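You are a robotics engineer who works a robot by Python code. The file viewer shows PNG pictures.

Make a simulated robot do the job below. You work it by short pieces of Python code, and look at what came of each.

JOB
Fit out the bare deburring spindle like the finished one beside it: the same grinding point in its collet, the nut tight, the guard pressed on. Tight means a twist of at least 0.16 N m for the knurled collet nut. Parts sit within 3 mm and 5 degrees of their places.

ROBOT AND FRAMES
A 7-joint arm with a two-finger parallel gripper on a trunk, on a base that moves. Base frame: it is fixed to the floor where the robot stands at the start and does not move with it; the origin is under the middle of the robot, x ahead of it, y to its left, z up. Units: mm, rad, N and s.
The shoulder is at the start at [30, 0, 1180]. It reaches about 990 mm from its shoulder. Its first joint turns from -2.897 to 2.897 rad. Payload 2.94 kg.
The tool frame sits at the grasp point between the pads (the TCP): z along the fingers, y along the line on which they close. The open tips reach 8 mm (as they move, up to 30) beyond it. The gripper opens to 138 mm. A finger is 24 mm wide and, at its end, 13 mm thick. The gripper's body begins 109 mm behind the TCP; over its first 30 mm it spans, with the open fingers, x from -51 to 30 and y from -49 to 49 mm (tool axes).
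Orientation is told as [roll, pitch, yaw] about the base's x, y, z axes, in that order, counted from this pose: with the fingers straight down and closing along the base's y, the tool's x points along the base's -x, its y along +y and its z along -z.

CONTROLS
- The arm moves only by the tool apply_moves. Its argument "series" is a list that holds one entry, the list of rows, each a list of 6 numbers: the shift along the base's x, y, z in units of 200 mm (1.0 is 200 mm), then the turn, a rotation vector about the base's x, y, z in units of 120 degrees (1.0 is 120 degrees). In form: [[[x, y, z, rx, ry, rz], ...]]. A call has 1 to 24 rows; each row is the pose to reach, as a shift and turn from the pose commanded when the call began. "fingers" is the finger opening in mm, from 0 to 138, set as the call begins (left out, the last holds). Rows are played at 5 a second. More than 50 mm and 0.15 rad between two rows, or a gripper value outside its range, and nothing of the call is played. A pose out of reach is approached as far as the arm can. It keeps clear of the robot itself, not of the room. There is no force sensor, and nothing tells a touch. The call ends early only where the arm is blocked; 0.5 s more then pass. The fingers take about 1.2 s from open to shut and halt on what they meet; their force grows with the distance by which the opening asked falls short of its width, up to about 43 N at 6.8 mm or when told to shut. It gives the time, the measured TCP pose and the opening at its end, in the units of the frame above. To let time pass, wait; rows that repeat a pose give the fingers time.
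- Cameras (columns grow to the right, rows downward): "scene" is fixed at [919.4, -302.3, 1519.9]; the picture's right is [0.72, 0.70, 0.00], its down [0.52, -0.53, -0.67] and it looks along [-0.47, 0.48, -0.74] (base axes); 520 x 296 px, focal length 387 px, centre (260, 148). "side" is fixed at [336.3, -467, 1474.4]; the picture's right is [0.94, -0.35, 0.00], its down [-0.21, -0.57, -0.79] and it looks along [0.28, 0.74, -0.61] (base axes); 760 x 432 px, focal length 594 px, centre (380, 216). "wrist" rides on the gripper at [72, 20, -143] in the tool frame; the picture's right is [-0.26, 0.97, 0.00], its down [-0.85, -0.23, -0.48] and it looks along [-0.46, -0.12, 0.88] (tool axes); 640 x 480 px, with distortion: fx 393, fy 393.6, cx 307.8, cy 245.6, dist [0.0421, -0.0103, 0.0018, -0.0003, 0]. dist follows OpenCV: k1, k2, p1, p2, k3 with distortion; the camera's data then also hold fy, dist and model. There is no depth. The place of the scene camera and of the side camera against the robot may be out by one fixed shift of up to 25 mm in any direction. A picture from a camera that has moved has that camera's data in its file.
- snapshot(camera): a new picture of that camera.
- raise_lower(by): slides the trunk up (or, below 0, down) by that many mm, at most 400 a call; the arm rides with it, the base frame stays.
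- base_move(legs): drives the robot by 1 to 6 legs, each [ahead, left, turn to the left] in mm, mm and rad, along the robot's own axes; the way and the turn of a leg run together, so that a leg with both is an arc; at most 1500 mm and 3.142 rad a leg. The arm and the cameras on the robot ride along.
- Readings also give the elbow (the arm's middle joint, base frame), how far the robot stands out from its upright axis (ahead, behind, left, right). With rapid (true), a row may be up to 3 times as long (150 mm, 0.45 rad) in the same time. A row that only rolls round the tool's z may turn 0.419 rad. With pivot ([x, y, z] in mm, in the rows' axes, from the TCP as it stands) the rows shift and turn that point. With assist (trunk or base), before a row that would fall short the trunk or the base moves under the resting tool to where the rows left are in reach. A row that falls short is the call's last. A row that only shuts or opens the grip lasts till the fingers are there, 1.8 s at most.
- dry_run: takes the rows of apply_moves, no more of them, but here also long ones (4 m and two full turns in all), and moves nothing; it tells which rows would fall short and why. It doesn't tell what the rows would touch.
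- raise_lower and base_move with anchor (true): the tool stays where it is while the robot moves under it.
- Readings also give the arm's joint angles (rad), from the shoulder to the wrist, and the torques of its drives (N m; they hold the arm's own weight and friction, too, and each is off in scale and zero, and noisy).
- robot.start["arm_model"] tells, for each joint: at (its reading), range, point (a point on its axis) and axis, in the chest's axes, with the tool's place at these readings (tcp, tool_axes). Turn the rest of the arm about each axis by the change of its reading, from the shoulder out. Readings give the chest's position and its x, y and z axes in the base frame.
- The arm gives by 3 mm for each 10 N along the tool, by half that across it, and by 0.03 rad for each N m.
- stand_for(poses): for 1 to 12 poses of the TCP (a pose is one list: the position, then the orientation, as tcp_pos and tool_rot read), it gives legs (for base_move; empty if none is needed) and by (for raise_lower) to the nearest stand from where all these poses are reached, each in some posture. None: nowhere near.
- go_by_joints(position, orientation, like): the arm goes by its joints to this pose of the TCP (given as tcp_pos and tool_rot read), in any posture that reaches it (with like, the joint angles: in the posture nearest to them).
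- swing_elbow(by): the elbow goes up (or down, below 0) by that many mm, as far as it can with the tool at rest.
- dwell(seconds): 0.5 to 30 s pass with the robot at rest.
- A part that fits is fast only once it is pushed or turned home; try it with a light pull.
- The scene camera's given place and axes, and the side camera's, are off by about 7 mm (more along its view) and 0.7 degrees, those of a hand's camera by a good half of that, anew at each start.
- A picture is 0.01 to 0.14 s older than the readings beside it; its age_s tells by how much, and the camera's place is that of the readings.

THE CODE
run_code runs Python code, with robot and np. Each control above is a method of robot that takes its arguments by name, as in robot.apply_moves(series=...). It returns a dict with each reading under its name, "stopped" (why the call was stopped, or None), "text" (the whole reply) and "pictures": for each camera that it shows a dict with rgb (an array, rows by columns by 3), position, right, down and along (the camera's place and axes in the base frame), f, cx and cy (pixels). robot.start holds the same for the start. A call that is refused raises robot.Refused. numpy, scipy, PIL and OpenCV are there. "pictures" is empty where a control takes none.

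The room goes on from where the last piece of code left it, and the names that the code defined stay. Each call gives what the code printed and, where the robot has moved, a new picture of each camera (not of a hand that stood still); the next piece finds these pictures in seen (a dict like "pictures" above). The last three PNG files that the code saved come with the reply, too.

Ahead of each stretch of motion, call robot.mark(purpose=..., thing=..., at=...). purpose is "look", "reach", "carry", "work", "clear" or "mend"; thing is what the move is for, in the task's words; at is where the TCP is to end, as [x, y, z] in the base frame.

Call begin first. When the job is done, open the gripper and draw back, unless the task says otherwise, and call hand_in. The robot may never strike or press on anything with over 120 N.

Request:
begin()

```text
The code runs in /workdir/runs/start0.
time_s: 0.0
tcp_pos: [432.4, -1.9, 1201.9]
tool_rot: [0.0, 0.0, 0.0]
opening: 138.1
joint angles: [0.473, 0.07, 0.494, 1.787, -0.035, 1.293, 0.031]
joint torques: [-0.04, -9.5, 1.76, -7.06, -0.03, 0.18, 0.12]
elbow: [88.8, -12.5, 1536.0]
trunk travel left (down, up): [-400.0, 54.0]
robot x, y, heading: [1.9, -1.0, 0.001]
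stands out: [483.0, 283.0, 283.0, 283.0]
chest position: [1.0, 0.3, 1180.8]
chest axes: [[1.0, 0.0, 0.0], [0.0, 1.0, 0.0], [0.0, 0.0, 1.0]]
at 0 s; pictures: scene, wrist, side
```

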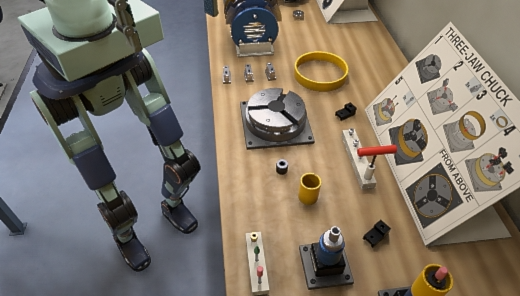

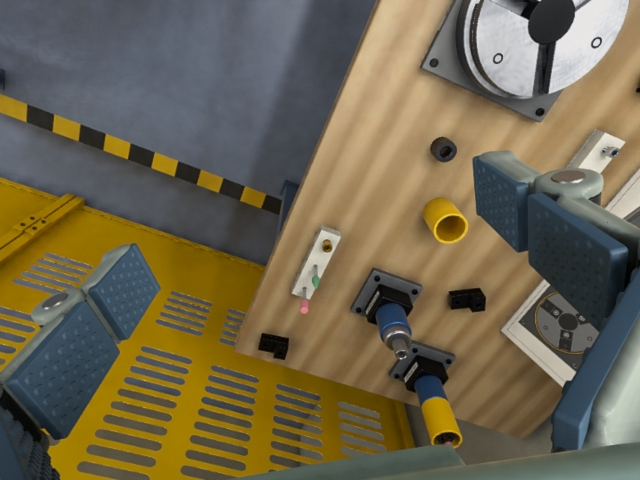

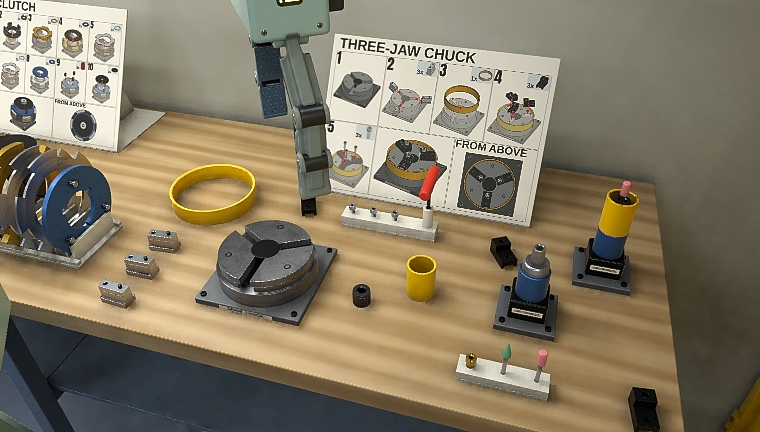

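```python
from PIL import Image
import cv2, json
S=robot.start
print(S.keys())
for k,v in S.items():
    if k not in('pictures',): print(k, v)
for k,p in S['pictures'].items():
    print(k,{a:b for a,b in p.items() if a!='rgb'})
def crop(p,box,s,name):
    im=Image.fromarray(p['rgb']).crop(box)
    im=im.resize((int(im.width*s),int(im.height*s)),Image.BICUBIC); im.save(name)
P=S['pictures']
crop(P['side'],(330,160,690,432),3.5,'a.png')
crop(P['wrist'],(240,110,520,470),3.5,'b.png')
crop(P['scene'],(220,130,480,296),4.5,'c.png')
```

```text
dict_keys(['stopped', 'text', 'time_s', 'tcp_pos', 'tool_rot', 'opening', 'joint angles', 'joint torques', 'elbow', 'trunk travel left (down, up)', 'robot x, y, heading', 'stands out', 'chest position', 'chest axes', 'pictures', 'arm_model'])
stopped None
text time_s: 0.0
tcp_pos: [432.4, -1.9, 1201.9]
tool_rot: [0.0, 0.0, 0.0]
opening: 138.1
joint angles: [0.473, 0.07, 0.494, 1.787, -0.035, 1.293, 0.031]
joint torques: [-0.04, -9.5, 1.76, -7.06, -0.03, 0.18, 0.12]
elbow: [88.8, -12.5, 1536.0]
trunk travel left (down, up): [-400.0, 54.0]
robot x, y, heading: [1.9, -1.0, 0.001]
stands out: [483.0, 283.0, 283.0, 283.0]
chest position: [1.0, 0.3, 1180.8]
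chest axes: [[1.0, 0.0, 0.0], [0.0, 1.0, 0.0], [0.0, 0.0, 1.0]]
time_s 0.0
tcp_pos [432.4, -1.9, 1201.9]
tool_rot [0.0, 0.0, 0.0]
opening 138.1
joint angles [0.473, 0.07, 0.494, 1.787, -0.035, 1.293, 0.031]
joint torques [-0.04, -9.5, 1.76, -7.06, -0.03, 0.18, 0.12]
elbow [88.8, -12.5, 1536.0]
trunk travel left (down, up) [-400.0, 54.0]
robot x, y, heading [1.9, -1.0, 0.001]
stands out [483.0, 283.0, 283.0, 283.0]
chest position [1.0, 0.3, 1180.8]
chest axes [[1.0, 0.0, 0.0], [0.0, 1.0, 0.0], [0.0, 0.0, 1.0]]
arm_model {'at': [0.47264, 0.07016, 0.4948, 1.78687, -0.03491, 1.29294, 0.03054], 'range': [[-2.86234, 2.86234], [-1.46608, 2.05949], [-2.56563, 2.56563], [0.03491, 2.56563], [-2.86234, 2.86234], [-2.00713, 2.00713], [-3.00197, 3.00197]], 'point': [[30.0, 0.0, -140.0], [30.0, 0.0, 0.0], [36.8, -3.5, 107.7], [86.6, -10.7, 357.0], [203.7, -8.3, 359.1], [432.5, -1.3, 293.9], [432.5, -1.3, 223.9]], 'axis': [[0.0, 0.0, -1.0], [0.4552, 0.8904, 0.0], [0.0625, -0.032, 0.9975], [-0.021, 0.9992, 0.0333], [0.9612, 0.0294, -0.2743], [-0.0306, 0.9995, -0.0002], [0.0, -0.0002, -1.0]], 'slides': [False, False, False, False, False, False, False], 'tcp': [432.5, -1.4, 21.9], 'tool_axes': [[-1.0, 0.0, 0.0], [0.0, 1.0, -0.0002], [0.0, -0.0002, -1.0]]}
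scene {'position': array([ 919.4, -302.3, 1519.9]), 'right': array([0.7159, 0.6982, 0.    ]), 'down': array([ 0.5162, -0.5292, -0.6734]), 'along': array([-0.4702,  0.482 , -0.7393]), 'f': 387.2, 'cx': 260.0, 'cy': 148.0, 'age_s': 0.095}
wrist {'position': array([ 360.9,   18.2, 1342.9]), 'right': array([2.612e-01, 9.653e-01, 5.000e-04]), 'down': array([ 0.8485, -0.2299,  0.4767]), 'along': array([ 0.4602, -0.1241, -0.8791]), 'f': 393.0, 'cx': 307.8, 'cy': 245.6, 'fy': 393.6, 'dist': array([ 0.0421, -0.0103,  0.0018, -0.0003,  0.    ]), 'model': 'radial', 'age_s': 0.027}
side {'position': array([ 336.3, -467. , 1474.4]), 'right': array([ 0.936 , -0.3519,  0.    ]), 'down': array([-0.2136, -0.5683, -0.7946]), 'along': array([ 0.2796,  0.7438, -0.6071]), 'f': 593.5, 'cx': 380.0, 'cy': 216.0, 'age_s': 0.057}
at 0 s; pictures: a.png, b.png, c.png
```

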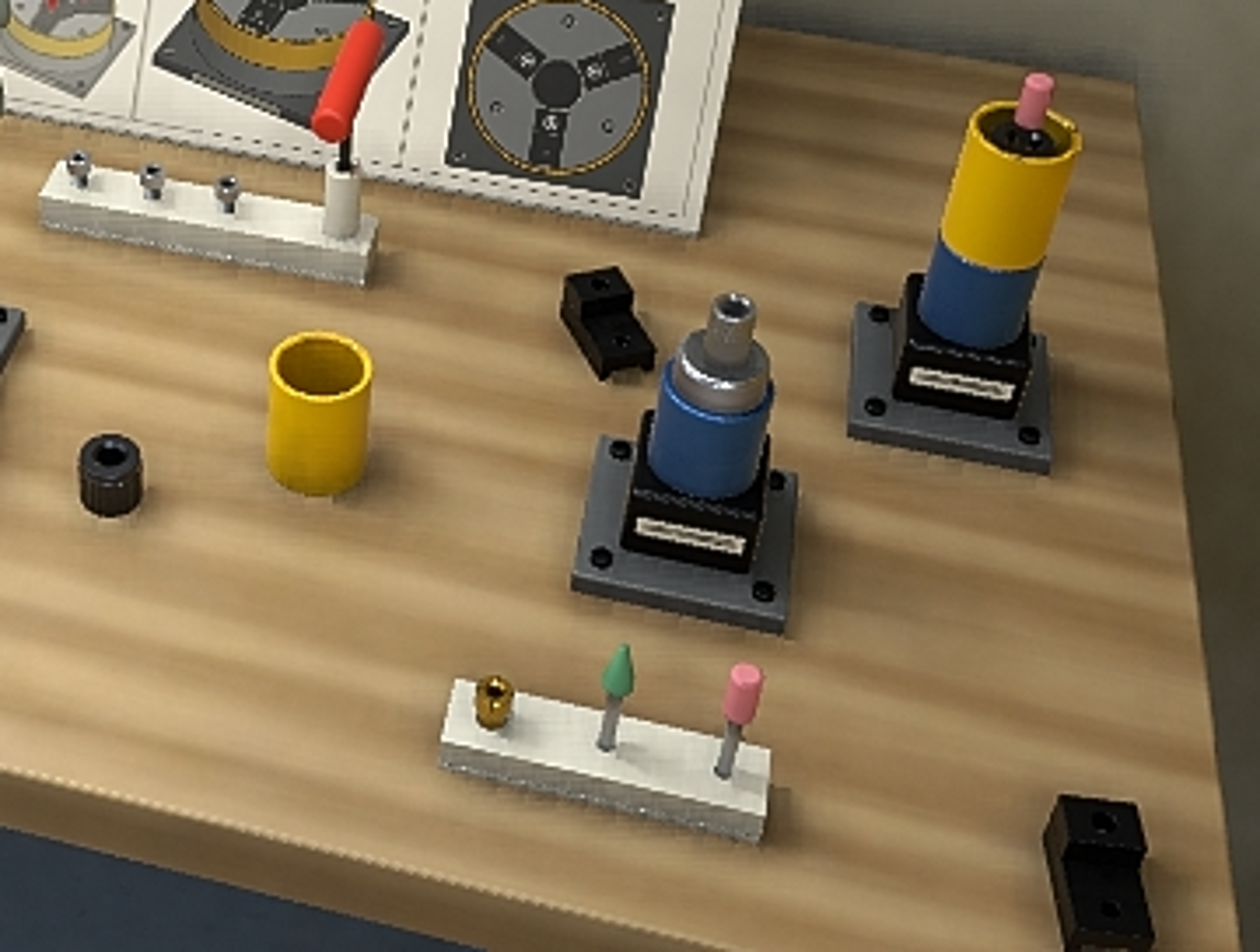

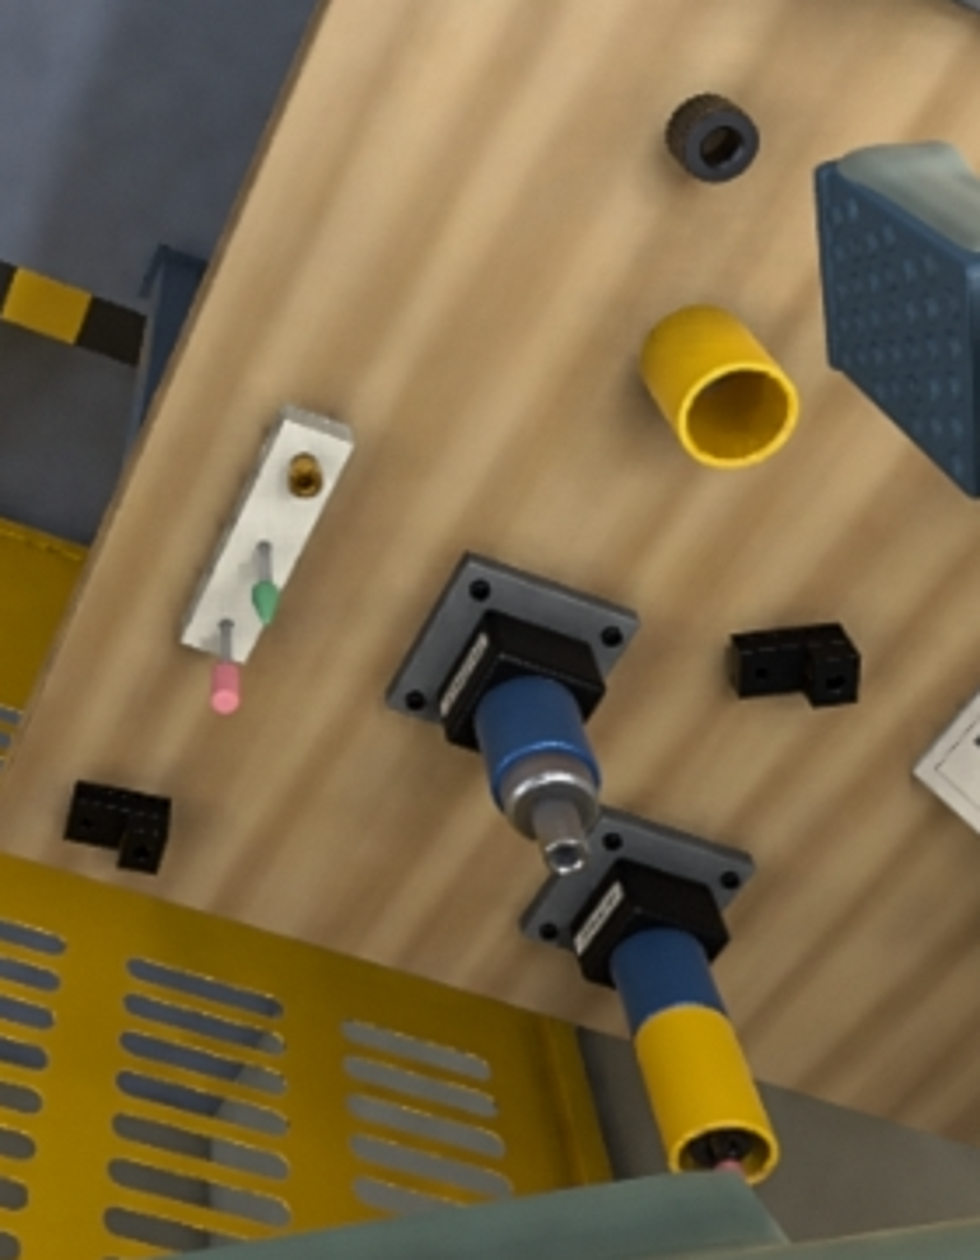

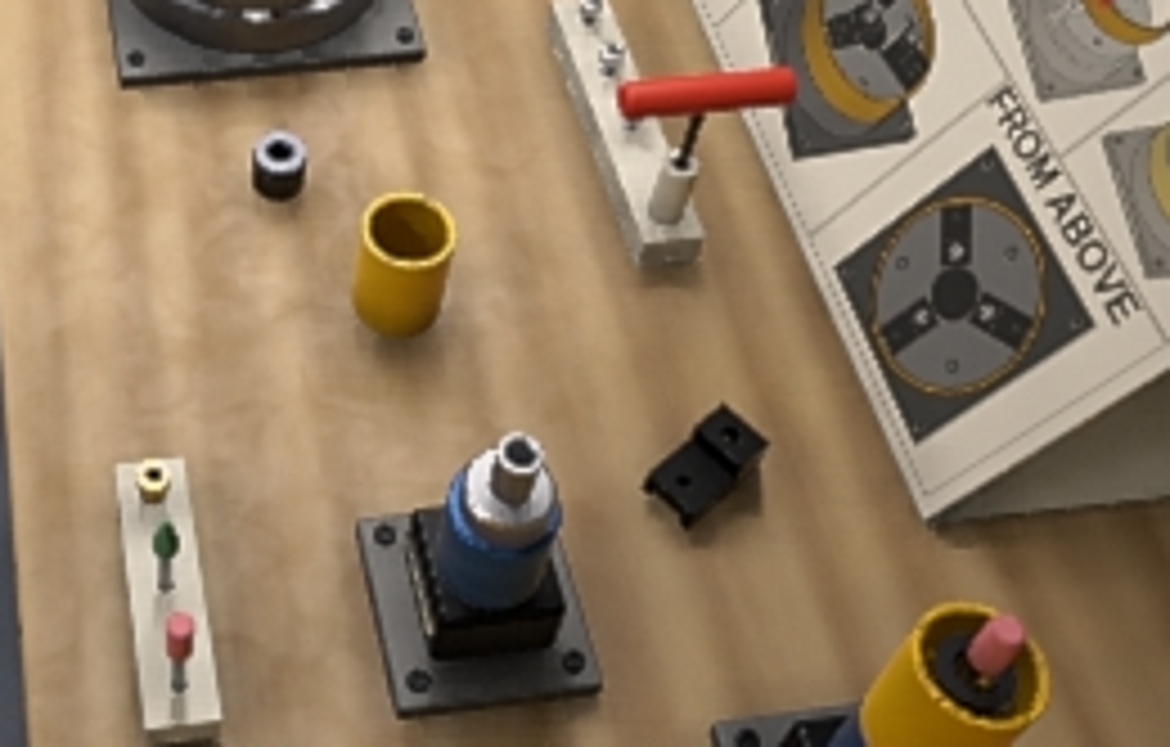

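```python
from scipy.spatial.transform import Rotation as Rot
from scipy.optimize import least_squares
np.set_printoptions(precision=2,suppress=True,linewidth=150)
def camR(p): return np.array([p['right'],p['down'],p['along']],float)
def Kof(p): return np.array([[p['f'],0,p['cx']],[0,p.get('fy',p['f']),p['cy']],[0,0,1.]])
def ray(p,uv):
    n=cv2.undistortPoints(np.array([[uv]],float),Kof(p),np.array(p.get('dist',np.zeros(5)),float))[0,0]
    d=camR(p).T@np.array([n[0],n[1],1]); return np.array(p['position'],float),d/np.linalg.norm(d)
def proj(p,X):
    X=np.atleast_2d(X).astype(float)
    c=(X-p['position'])@camR(p).T
    return cv2.projectPoints(c,np.zeros(3),np.zeros(3),Kof(p),np.array(p.get('dist',np.zeros(5)),float))[0][:,0]
def tri(obs):
    A=np.zeros((3,3));b=np.zeros(3)
    for p,uv in obs:
        o,d=ray(p,uv);M=np.eye(3)-np.outer(d,d);A+=M;b+=M@o
    X=np.linalg.solve(A,b)
    return X,[np.round(proj(p,X)[0]-uv,1) for p,uv in obs]
def onz(p,uv,z):
    o,d=ray(p,uv);return o+d*(z-o[2])/d[2]
def avg(cam,n=8):
    ps=[robot.snapshot(camera=cam)['pictures'][cam] for i in range(n)]
    p=dict(ps[0]);p['rgb']=np.mean([q['rgb'].astype(float) for q in ps],0).round().astype(np.uint8);return p
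P0={c:avg(c,4) for c in('scene','side','wrist')}
from PIL import ImageDraw
def zoom(p,box,s,name=None,grid=10,pts=None,gamma=1):
    a=p['rgb']
    if gamma!=1: a=(255*(a/255.)**gamma).astype(np.uint8)
    im=Image.fromarray(a).crop(box)
    im=im.resize((int(im.width*s),int(im.height*s)),Image.BICUBIC)
    d=ImageDraw.Draw(im)
    if grid:
        for u in range((box[0]//grid+1)*grid,box[2],grid):
            x=(u-box[0]+.5)*s; d.line([(x,0),(x,8)],fill=(255,0,0)); d.text((x+2,8),str(u),fill=(255,0,0))
        for v in range((box[1]//grid+1)*grid,box[3],grid):
            y=(v-box[1]+.5)*s; d.line([(0,y),(8,y)],fill=(255,0,0)); d.text((10,y-5),str(v),fill=(255,0,0))
    if pts is not None:
        for u,v in pts:
            x=(u-box[0]+.5)*s;y=(v-box[1]+.5)*s; d.ellipse([x-1.2,y-1.2,x+1.2,y+1.2],fill=(255,0,255))
    if name: im.save(name)
    return im
W=lambda x,y:(240+x/3.5-.5,110+y/3.5-.5)
Sd=lambda x,y:(330+x/3.5-.5,160+y/3.5-.5)
Sc=lambda x,y:(220+x/4.5-.5,130+y/4.5-.5)
feat={'spin_top':(W(565,855),Sd(733,305),Sc(520,452)),
'nut_top':(W(721,146),Sd(111,455),Sc(280,150)),
'guard_top':(W(739,414),Sd(321,364),Sc(408,230)),
'collet_top':(W(306,480),Sd(494,689),Sc(153,473)),
'pink_top':(W(225,699),Sd(746,673),Sc(179,622)),
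'pink_base':(W(226,624),Sd(723,772),Sc(178,688)),
'green_base':(W(263,547),Sd(606,746),Sc(165,587)),
'b1':(W(480,590),Sd(601,556),Sc(385,533)),
'b2':(W(415,700),Sd(763,591),Sc(419,680)),
'b3':(W(611,636),Sd(620,449),None),
'b4':(None,Sd(776,480),Sc(573,661)),
'fin_tip':(None,Sd(1039,82),Sc(1005,630)),
'fin_guard':(W(724,1155),Sd(1025,130),Sc(975,665)),
}
for k,v in feat.items():
    obs=[(P0[c],uv) for c,uv in zip(('wrist','side','scene'),v) if uv]
    print(k,*tri(obs))
zoom(P0['side'],(445,330,565,410),10,'a.png')
zoom(P0['side'],(485,170,650,345),6,'b.png',gamma=.7)
zoom(P0['side'],(340,245,450,315),10,'c.png',gamma=.7)
```

```text
spin_top [768.92  40.31 935.5 ] [array([-0.2, -1. ]), array([3.9, 3.5]), array([ 1.2, -3.9])]
nut_top [543.16 158.28 823.69] [array([ 0.3, -0.2]), array([1.7, 2.5]), array([ 0.4, -1.7])]
guard_top [638.17 144.62 857.54] [array([-0.4, -0.6]), array([2.5, 3.2]), array([ 1. , -2.9])]
collet_top [635.27 -26.74 836.15] [array([-0.,  0.]), array([2.2, 3.2]), array([ 1. , -2.4])]
pink_top [705.64 -81.4  877.14] [array([-0.3, -0.2]), array([3. , 3.4]), array([ 1.4, -3. ])]
pink_base [706.66 -82.21 819.84] [array([-0.6, -0.3]), array([3.2, 3.6]), array([ 1.7, -3.2])]
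green_base [671.29 -55.08 819.64] [array([-0.4, -0.4]), array([2.8, 3.1]), array([ 1.3, -2.7])]
b1 [721.26  33.87 815.68] [array([-0.5, -0.5]), array([2.9, 3.2]), array([ 1.3, -3.1])]
b2 [774.7   -7.52 815.67] [array([-0.5, -0.4]), array([3.3, 3.5]), array([ 1.6, -3.6])]
b3 [755.15  86.88 825.45] [array([-0.1, -0.2]), array([ 0.1, -0.1])]
b4 [815.41  44.27 816.03] [array([3.2, 3.9]), array([ 1.3, -3.8])]
fin_tip [933.93  76.58 977.23] [array([3.8, 4.9]), array([ 1.7, -5.8])]
fin_guard [933.84  75.79 954.27] [array([-1.9, -1.6]), array([4.2, 4.1]), array([ 2.8, -6.5])]
at 0 s; pictures: a.png, b.png, c.png
```

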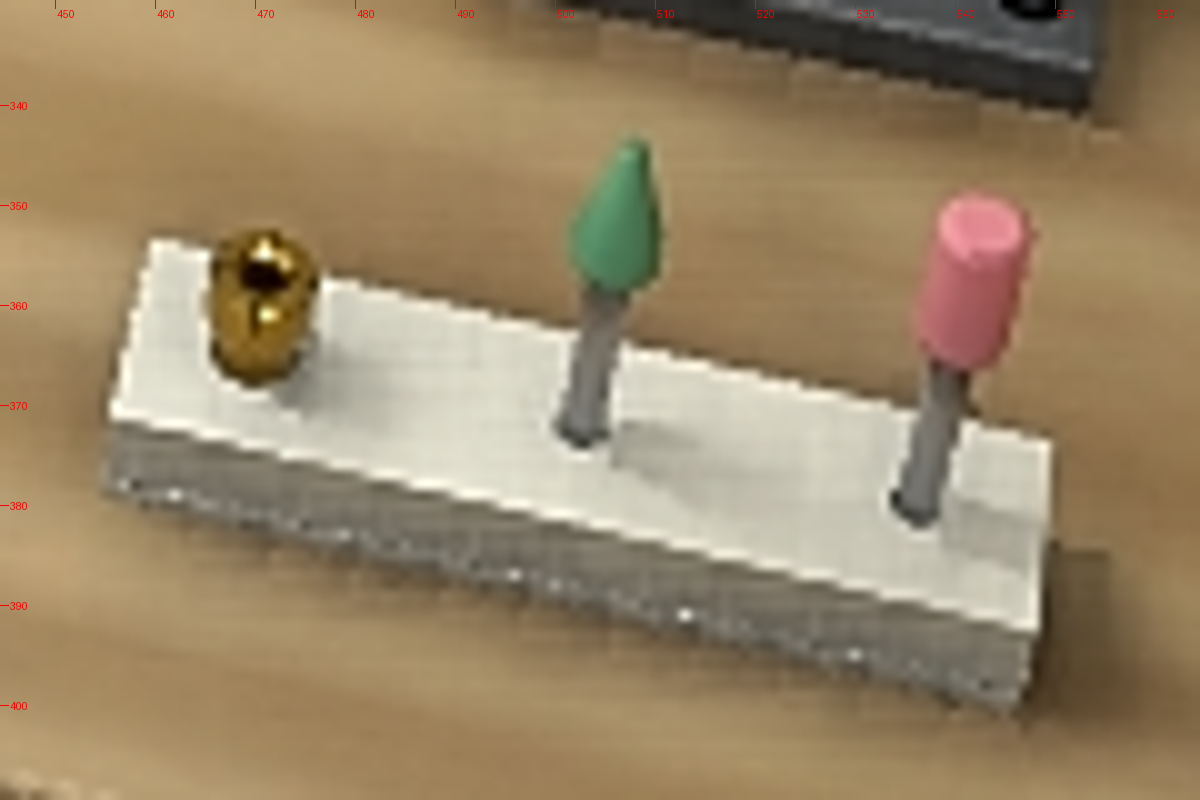

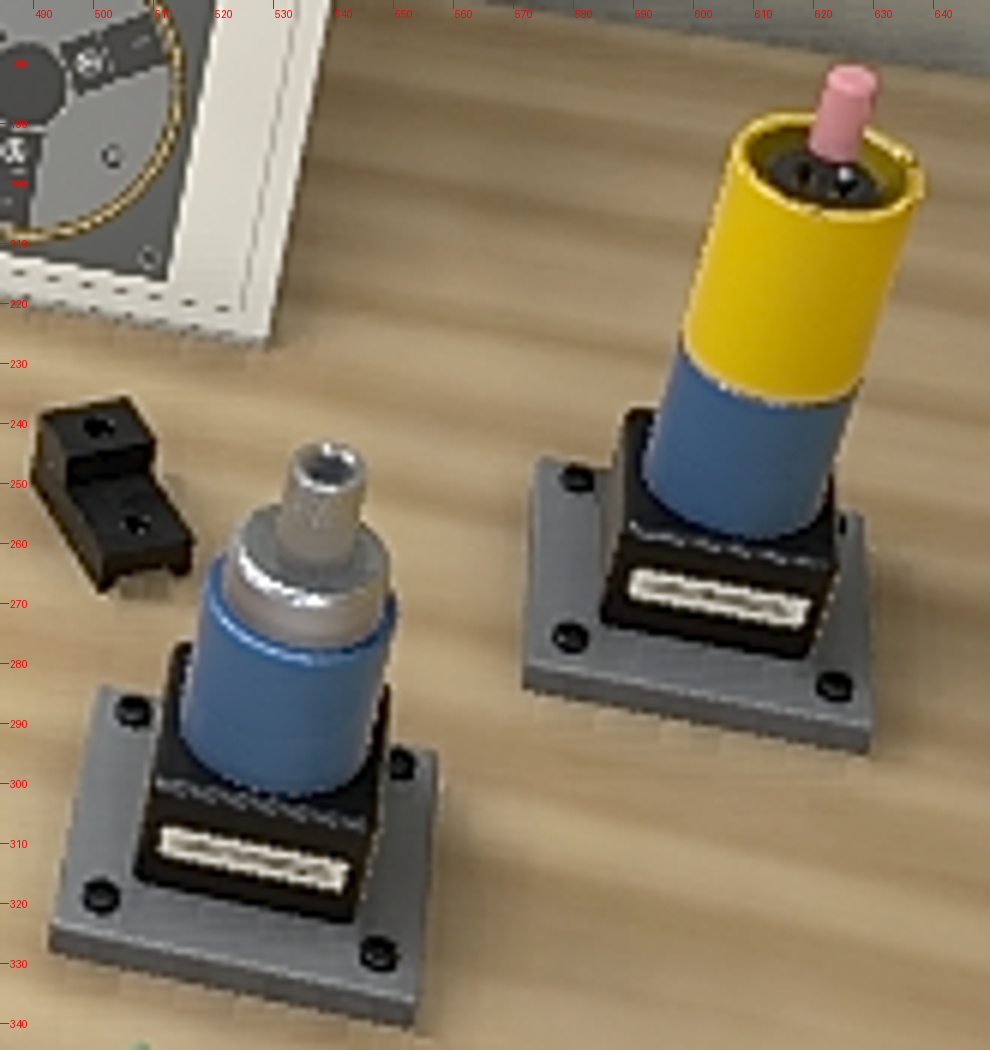

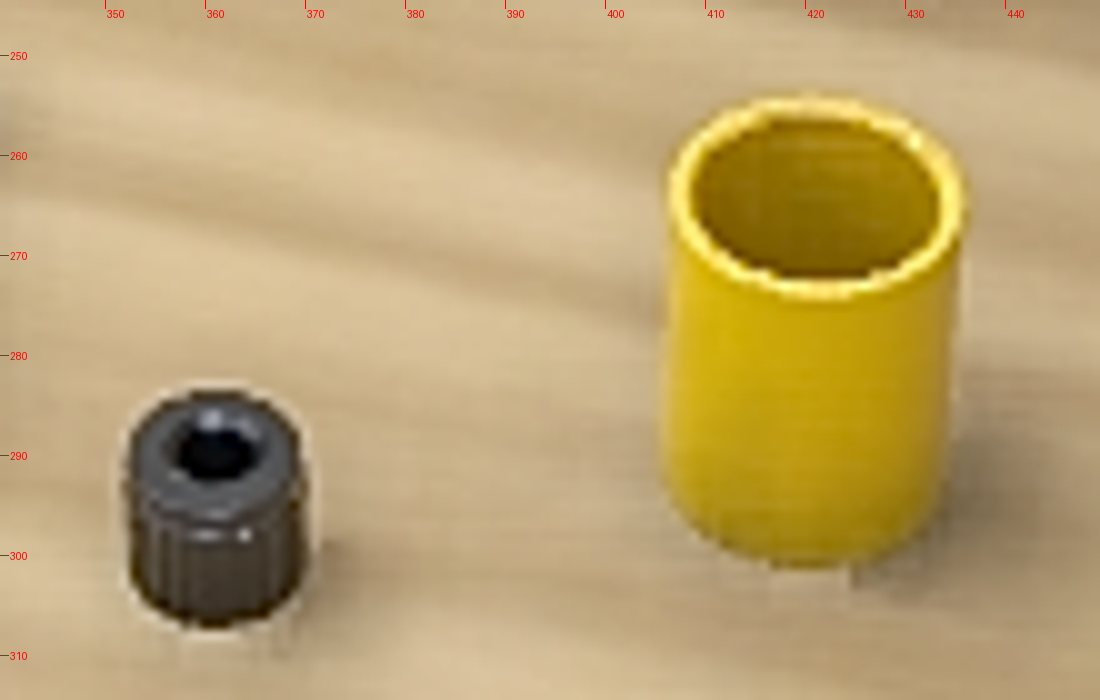

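```python
w=P0['wrist']
for uv in [(378,1),(300,188),(237,350),(400,401),(525,437)]:
    print(uv,onz(w,uv,802))
for uv in [(0,110),(270,205),(80,205),(265,265),(0,180)]:
    print('floor',uv,onz(w,uv,0))
s=P0['side']
for uv in [(0,290),(500,432),(657,183),(683,432),(528,226)]:
    print('side',uv,onz(s,uv,802))
poses=[[635,-27,860,0,0,-.66],[706,-82,890,0,0,-.66],[543,158,835,0,0,-.66],[638,145,860,0,0,-.66],[769,40,960,0,0,-.66],[769,40,1070,0,0,-.66],[769,40,960,0,0,1.5]]
r=robot.stand_for(poses=poses);print(r['text'])
Image.fromarray(P0['wrist']['rgb']).resize((1280,960),Image.BICUBIC).save('a.png')
Image.fromarray(P0['scene']['rgb']).resize((1300,740),Image.BICUBIC).save('b.png')
Image.fromarray(P0['side']['rgb']).resize((1520,864),Image.BICUBIC).save('c.png')
```

```text
(378, 1) [354.08 104.7  802.  ]
(300, 188) [549.51 -44.28 802.  ]
(237, 350) [ 818.27 -238.57  802.  ]
(400, 401) [1026.51   26.37  802.  ]
(525, 437) [1194.72  258.32  802.  ]
floor (0, 110) [ 327.08 -994.7     0.  ]
floor (270, 205) [ 863.72 -261.26    0.  ]
floor (80, 205) [ 684.77 -926.24    0.  ]
floor (265, 265) [1104.07 -359.16    0.  ]
floor (0, 180) [  530.19 -1140.04     0.  ]
side (0, 290) [  6.54 388.29 802.  ]
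side (500, 432) [ 629.71 -117.54  802.  ]
side (657, 183) [1206.28  263.02  802.  ]
side (683, 432) [ 846.23 -198.94  802.  ]
side (528, 226) [888.33 233.56 802.  ]
legs: [[225.0, -75.0, 0.0]]
by: 0.0
at 0 s; pictures: scene, wrist, side, a.png, b.png, c.png
```

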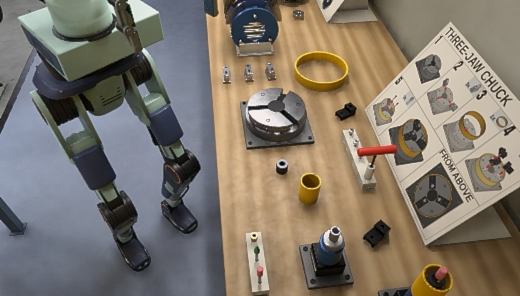

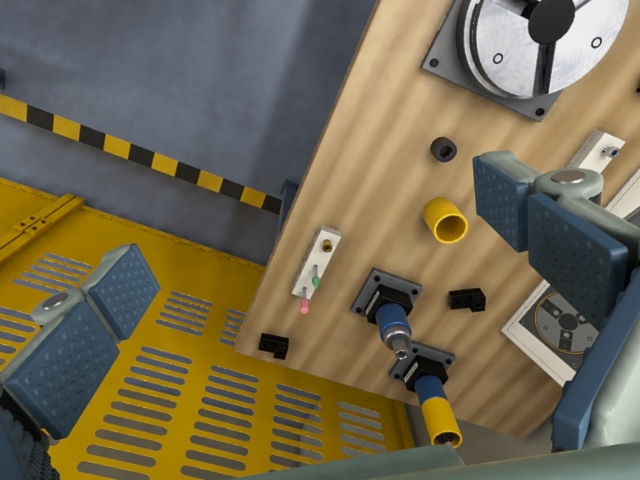

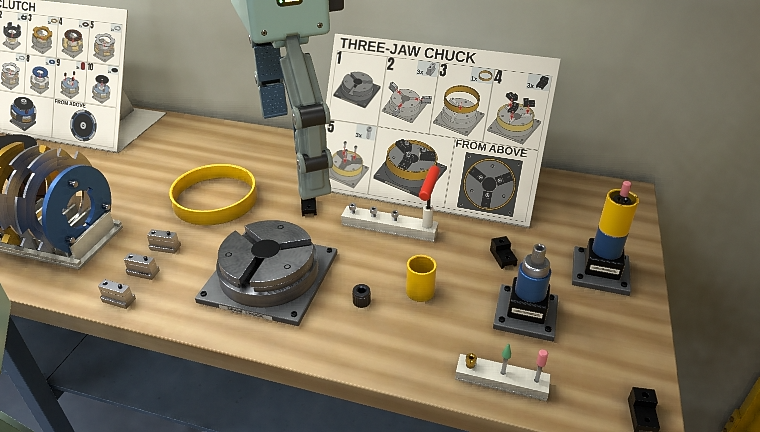

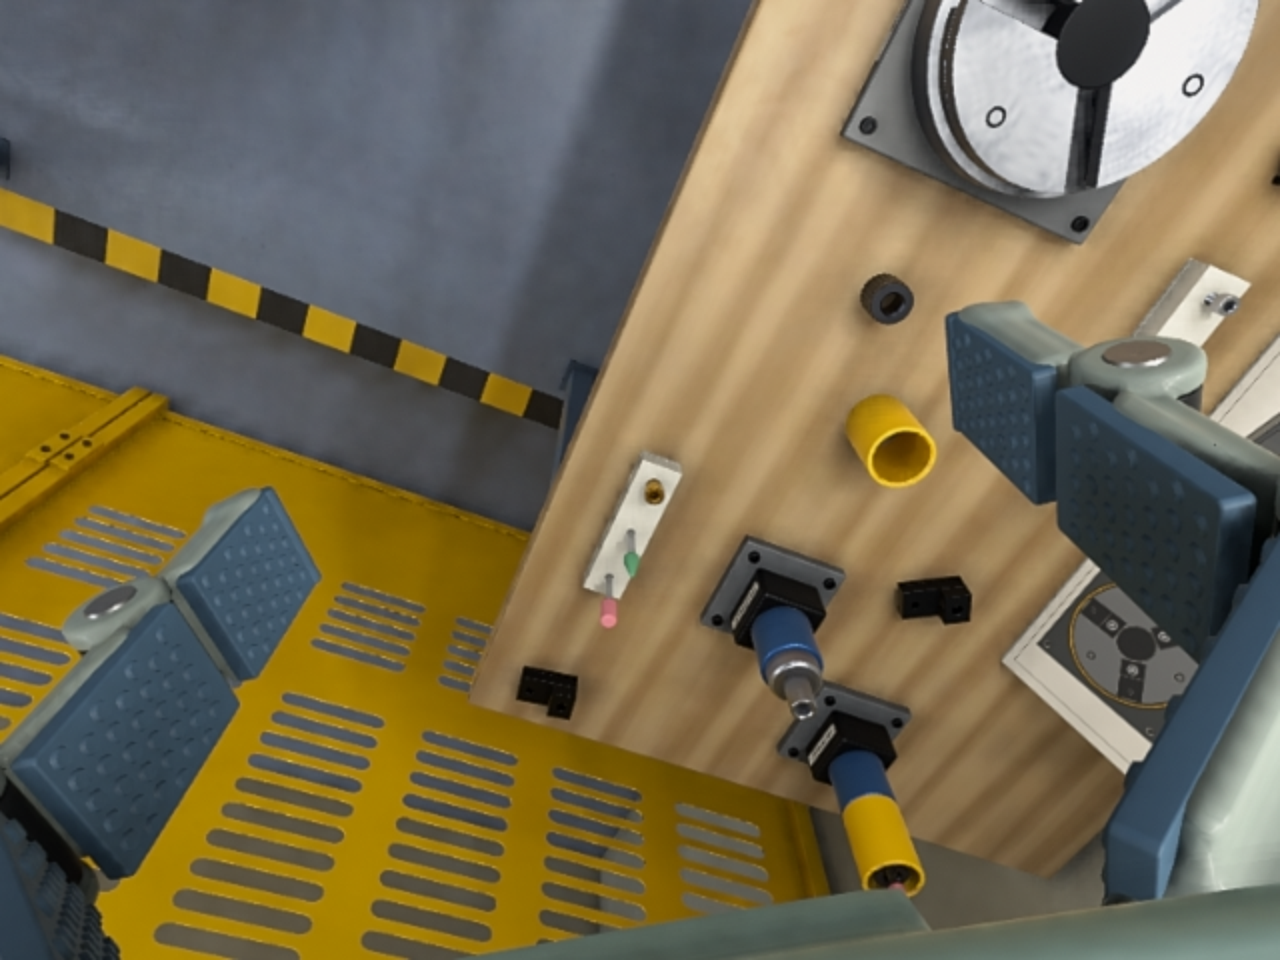

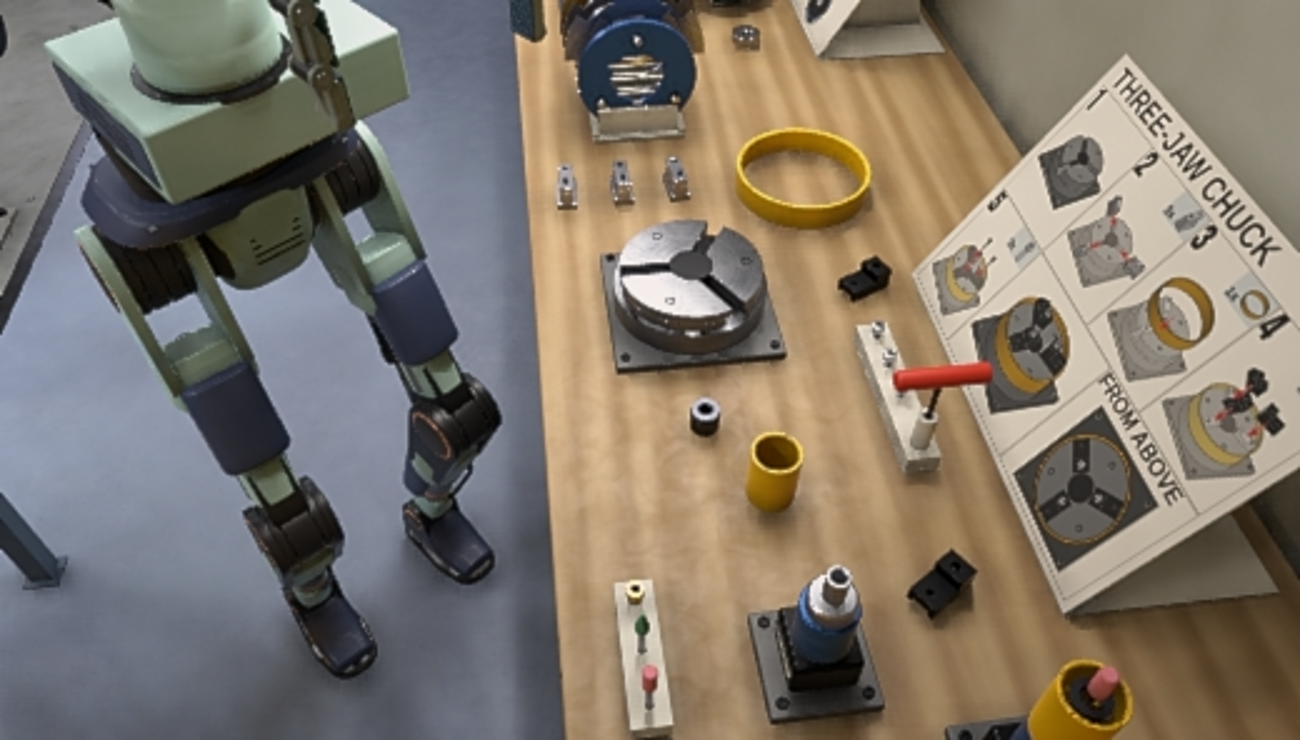

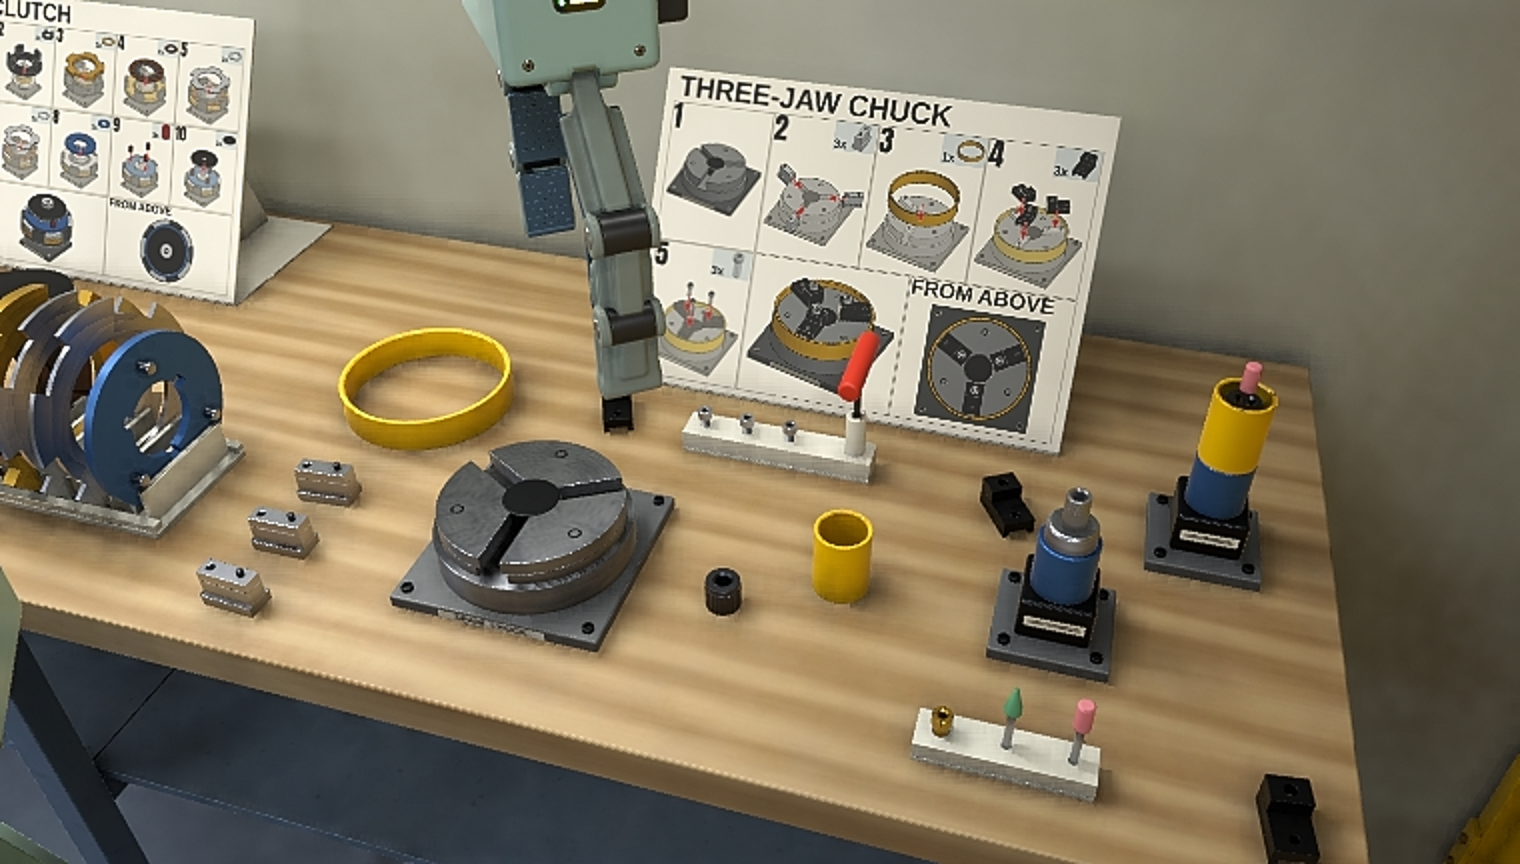

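```python
LOG=[]
def rec(r,tag):
    LOG.append((tag,{k:v for k,v in r.items() if k not in('pictures','text')})); return r
rec(robot.start,'start')
robot.mark(purpose='reach',thing='collet',at=[664,-193,1202])
r=rec(robot.base_move(legs=[[232,-191,0]]),'base');print(r['text'])
P1={c:avg(c,4) for c in('scene','side','wrist')}
print({a:b for a,b in P1['wrist'].items() if a!='rgb'})
print(robot.snapshot(camera='wrist')['text'])
```

```text
time_s: 2.2
tcp_pos: [669.1, -192.9, 1201.1]
tool_rot: [0.003, 0.002, 0.002]
opening: 138.1
joint angles: [0.473, 0.072, 0.494, 1.785, -0.035, 1.295, 0.03]
joint torques: [-0.38, -9.63, 2.14, -7.33, -0.05, 0.29, 0.18]
elbow: [323.0, -203.4, 1539.7]
trunk travel left (down, up): [-400.0, 54.0]
robot x, y, heading: [234.9, -194.3, 0.002]
stands out: [485.0, 283.0, 283.0, 283.0]
chest position: [237.2, -194.1, 1179.1]
chest axes: [[1.0, 0.0031, -0.001], [-0.0031, 1.0, 0.0002], [0.001, -0.0002, 1.0]]
{'position': array([ 597.8, -173.6, 1343.7]), 'right': array([0.26, 0.97, 0.  ]), 'down': array([ 0.85, -0.23,  0.47]), 'along': array([ 0.46, -0.12, -0.88]), 'f': 393.0, 'cx': 307.8, 'cy': 245.6, 'fy': 393.6, 'dist': array([ 0.04, -0.01,  0.  , -0.  ,  0.  ]), 'model': 'radial', 'age_s': 0.048}
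taken
at 2 s; pictures: scene, wrist, side
```

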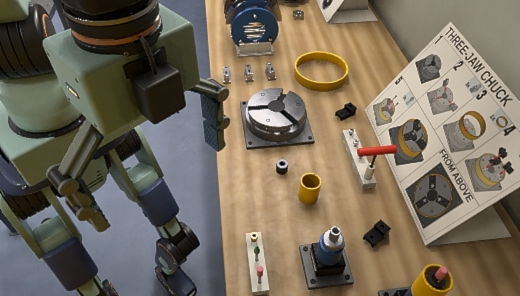

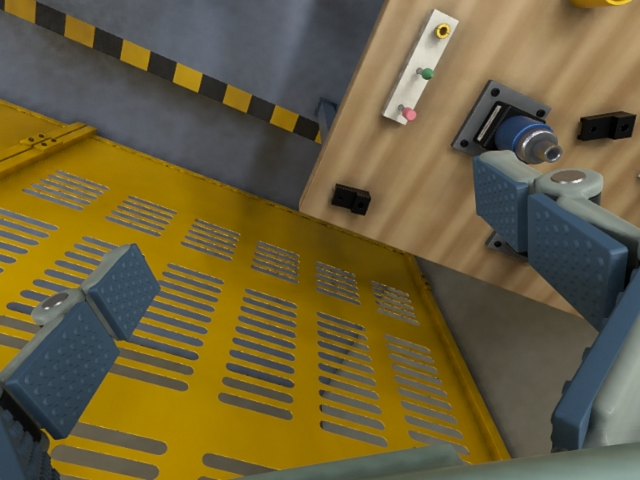

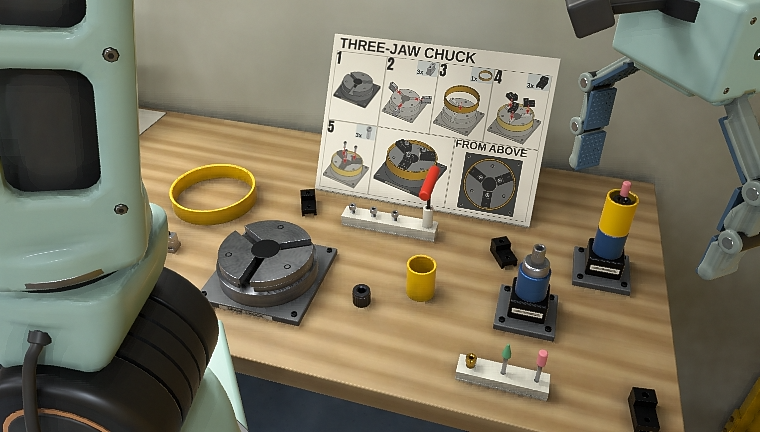

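```python
R0=np.diag([-1.,1,-1])
def Rtool(rot): return Rot.from_euler('xyz',rot).as_matrix()@R0
CMD={'p':np.array([669.1,-193.2,1201.0]),'R':Rot.identity()}
def Ryaw(deg,tilt=(0,0)): return Rot.from_rotvec([tilt[0],tilt[1],0])*Rot.from_euler('z',deg,degrees=True)
YAW=[0.0]
def plan(way,vmax=40,wmax=0.13,ease=True,blend=0):
    # way: list of (pos,yaw_deg); returns the rows' absolute (pos,yaw)
    pts=[np.r_[CMD['p'],YAW[0]]]+[np.r_[p,y] for p,y in way]
    pts=np.array(pts,float)
    dense=[pts[0]]
    for a,b in zip(pts[:-1],pts[1:]):
        n=max(2,int(max(np.linalg.norm(b[:3]-a[:3]),abs(b[3]-a[3]))*2))
        dense+= [a+(b-a)*t for t in np.linspace(0,1,n+1)[1:]]
    dense=np.array(dense)
    if blend>0:
        k=int(blend*2);pad=np.vstack([2*dense[0]-dense[k:0:-1],dense,2*dense[-1]-dense[-2:-k-2:-1]])
        ker=np.ones(2*k+1)/(2*k+1)
        dense=np.stack([np.convolve(pad[:,i],ker,'valid') for i in range(4)],1)
    d=np.diff(dense,axis=0)
    c=np.r_[0,np.cumsum(np.maximum(np.linalg.norm(d[:,:3],axis=1)/vmax,np.abs(np.radians(d[:,3]))/wmax)+1e-9)]
    T=c[-1]
    if ease:
        n=max(2,int(np.ceil(T+2)));t=np.arange(1,n+1)/n
        a=min(.5,2./n)
        s=np.where(t<a,t*t/(2*a),np.where(t>1-a,(1-a)-(1-t)**2/(2*a),t-a/2))/(1-a)
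    else:
        n=max(1,int(np.ceil(T)));s=np.arange(1,n+1)/n
    return np.stack([np.interp(s*T,c,dense[:,i]) for i in range(4)],1)
def rows_of(ab):
    return [[*((q[:3]-CMD['p'])/200),0,0,(q[3]-YAW[0])/120] for q in ab]
def play(ab,tag,fingers=None,show=True,**kw):
    r=None
    for i in range(0,len(ab),24):
        ch=ab[i:i+24]
        a=dict(series=[[[float(x) for x in row] for row in rows_of(ch)]],**kw)
        if fingers is not None and i==0: a['fingers']=fingers
        r=robot.apply_moves(**a)
        CMD['p']=np.array(ch[-1][:3]);YAW[0]=ch[-1][3]
        r['cmd']=np.r_[CMD['p'],YAW[0]];rec(r,tag)
        if r['stopped']: print('STOPPED',r['stopped']);break
    if show: brief(r)
    return r
def brief(r):
    print('t',r['time_s'],'cmd',np.r_[CMD['p'],YAW[0]],'tcp',r['tcp_pos'],'rot',r['tool_rot'],'open',r['opening'],'\n  q',r['joint angles'],'\n  tq',r['joint torques'],'chest',r['chest position'])
def go(way,tag,fingers=None,show=True,**kw): return play(plan(way,**kw),tag,fingers,show)
def shots(n=4,cams=('scene','side','wrist')):
    d={c:avg(c,n) for c in cams}; d['r']=LOG[-1][1]; return d
ab=plan([([635,-27,985],-37)])
print(robot.dry_run(series=[rows_of(ab)])['text'])
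robot.mark(purpose='reach',thing='collet',at=[635,-27,985])
r=play(ab,'pre_collet',fingers=50)
P2=shots()
print({a:b for a,b in P2['wrist'].items() if a!='rgb'})
```

```text
every row is in reach
t 4.3 cmd [635. -27. 985. -37.] tcp [634.3, -24.9, 984.8] rot [-0.002, -0.002, -0.643] open 49.5 
  q [-0.021, 0.389, 0.469, 2.1, -0.269, 0.712, 1.314] 
  tq [0.38, -13.03, 3.12, -4.73, 0.03, 0.1, 0.07] chest [236.3, -194.1, 1179.5]
{'position': array([ 588.6,   35.2, 1127.9]), 'right': array([ 0.79,  0.62, -0.  ]), 'down': array([ 0.54, -0.69,  0.48]), 'along': array([ 0.29, -0.38, -0.88]), 'f': 393.0, 'cx': 307.8, 'cy': 245.6, 'fy': 393.6, 'dist': array([ 0.04, -0.01,  0.  , -0.  ,  0.  ]), 'model': 'radial', 'age_s': 0.035}
at 4 s; pictures: scene, wrist, side
```

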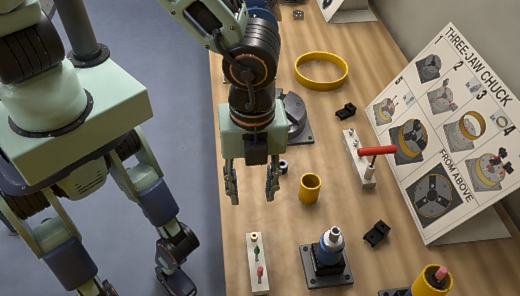

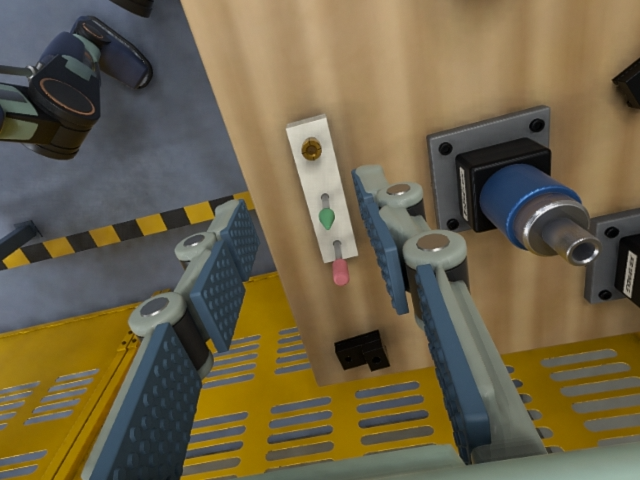

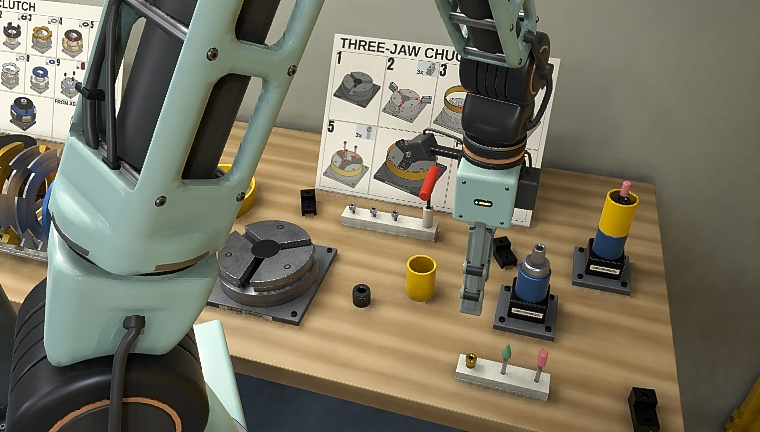

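```python
zoom(P2['wrist'],(275,105,385,295),6,'a.png')
zoom(P2['wrist'],(415,95,640,310),5,'b.png',gamma=.7)
zoom(P1['wrist'],(375,0,575,175),6,'c.png',gamma=.7)
```

```text
at 4 s; pictures: a.png, b.png, c.png
```

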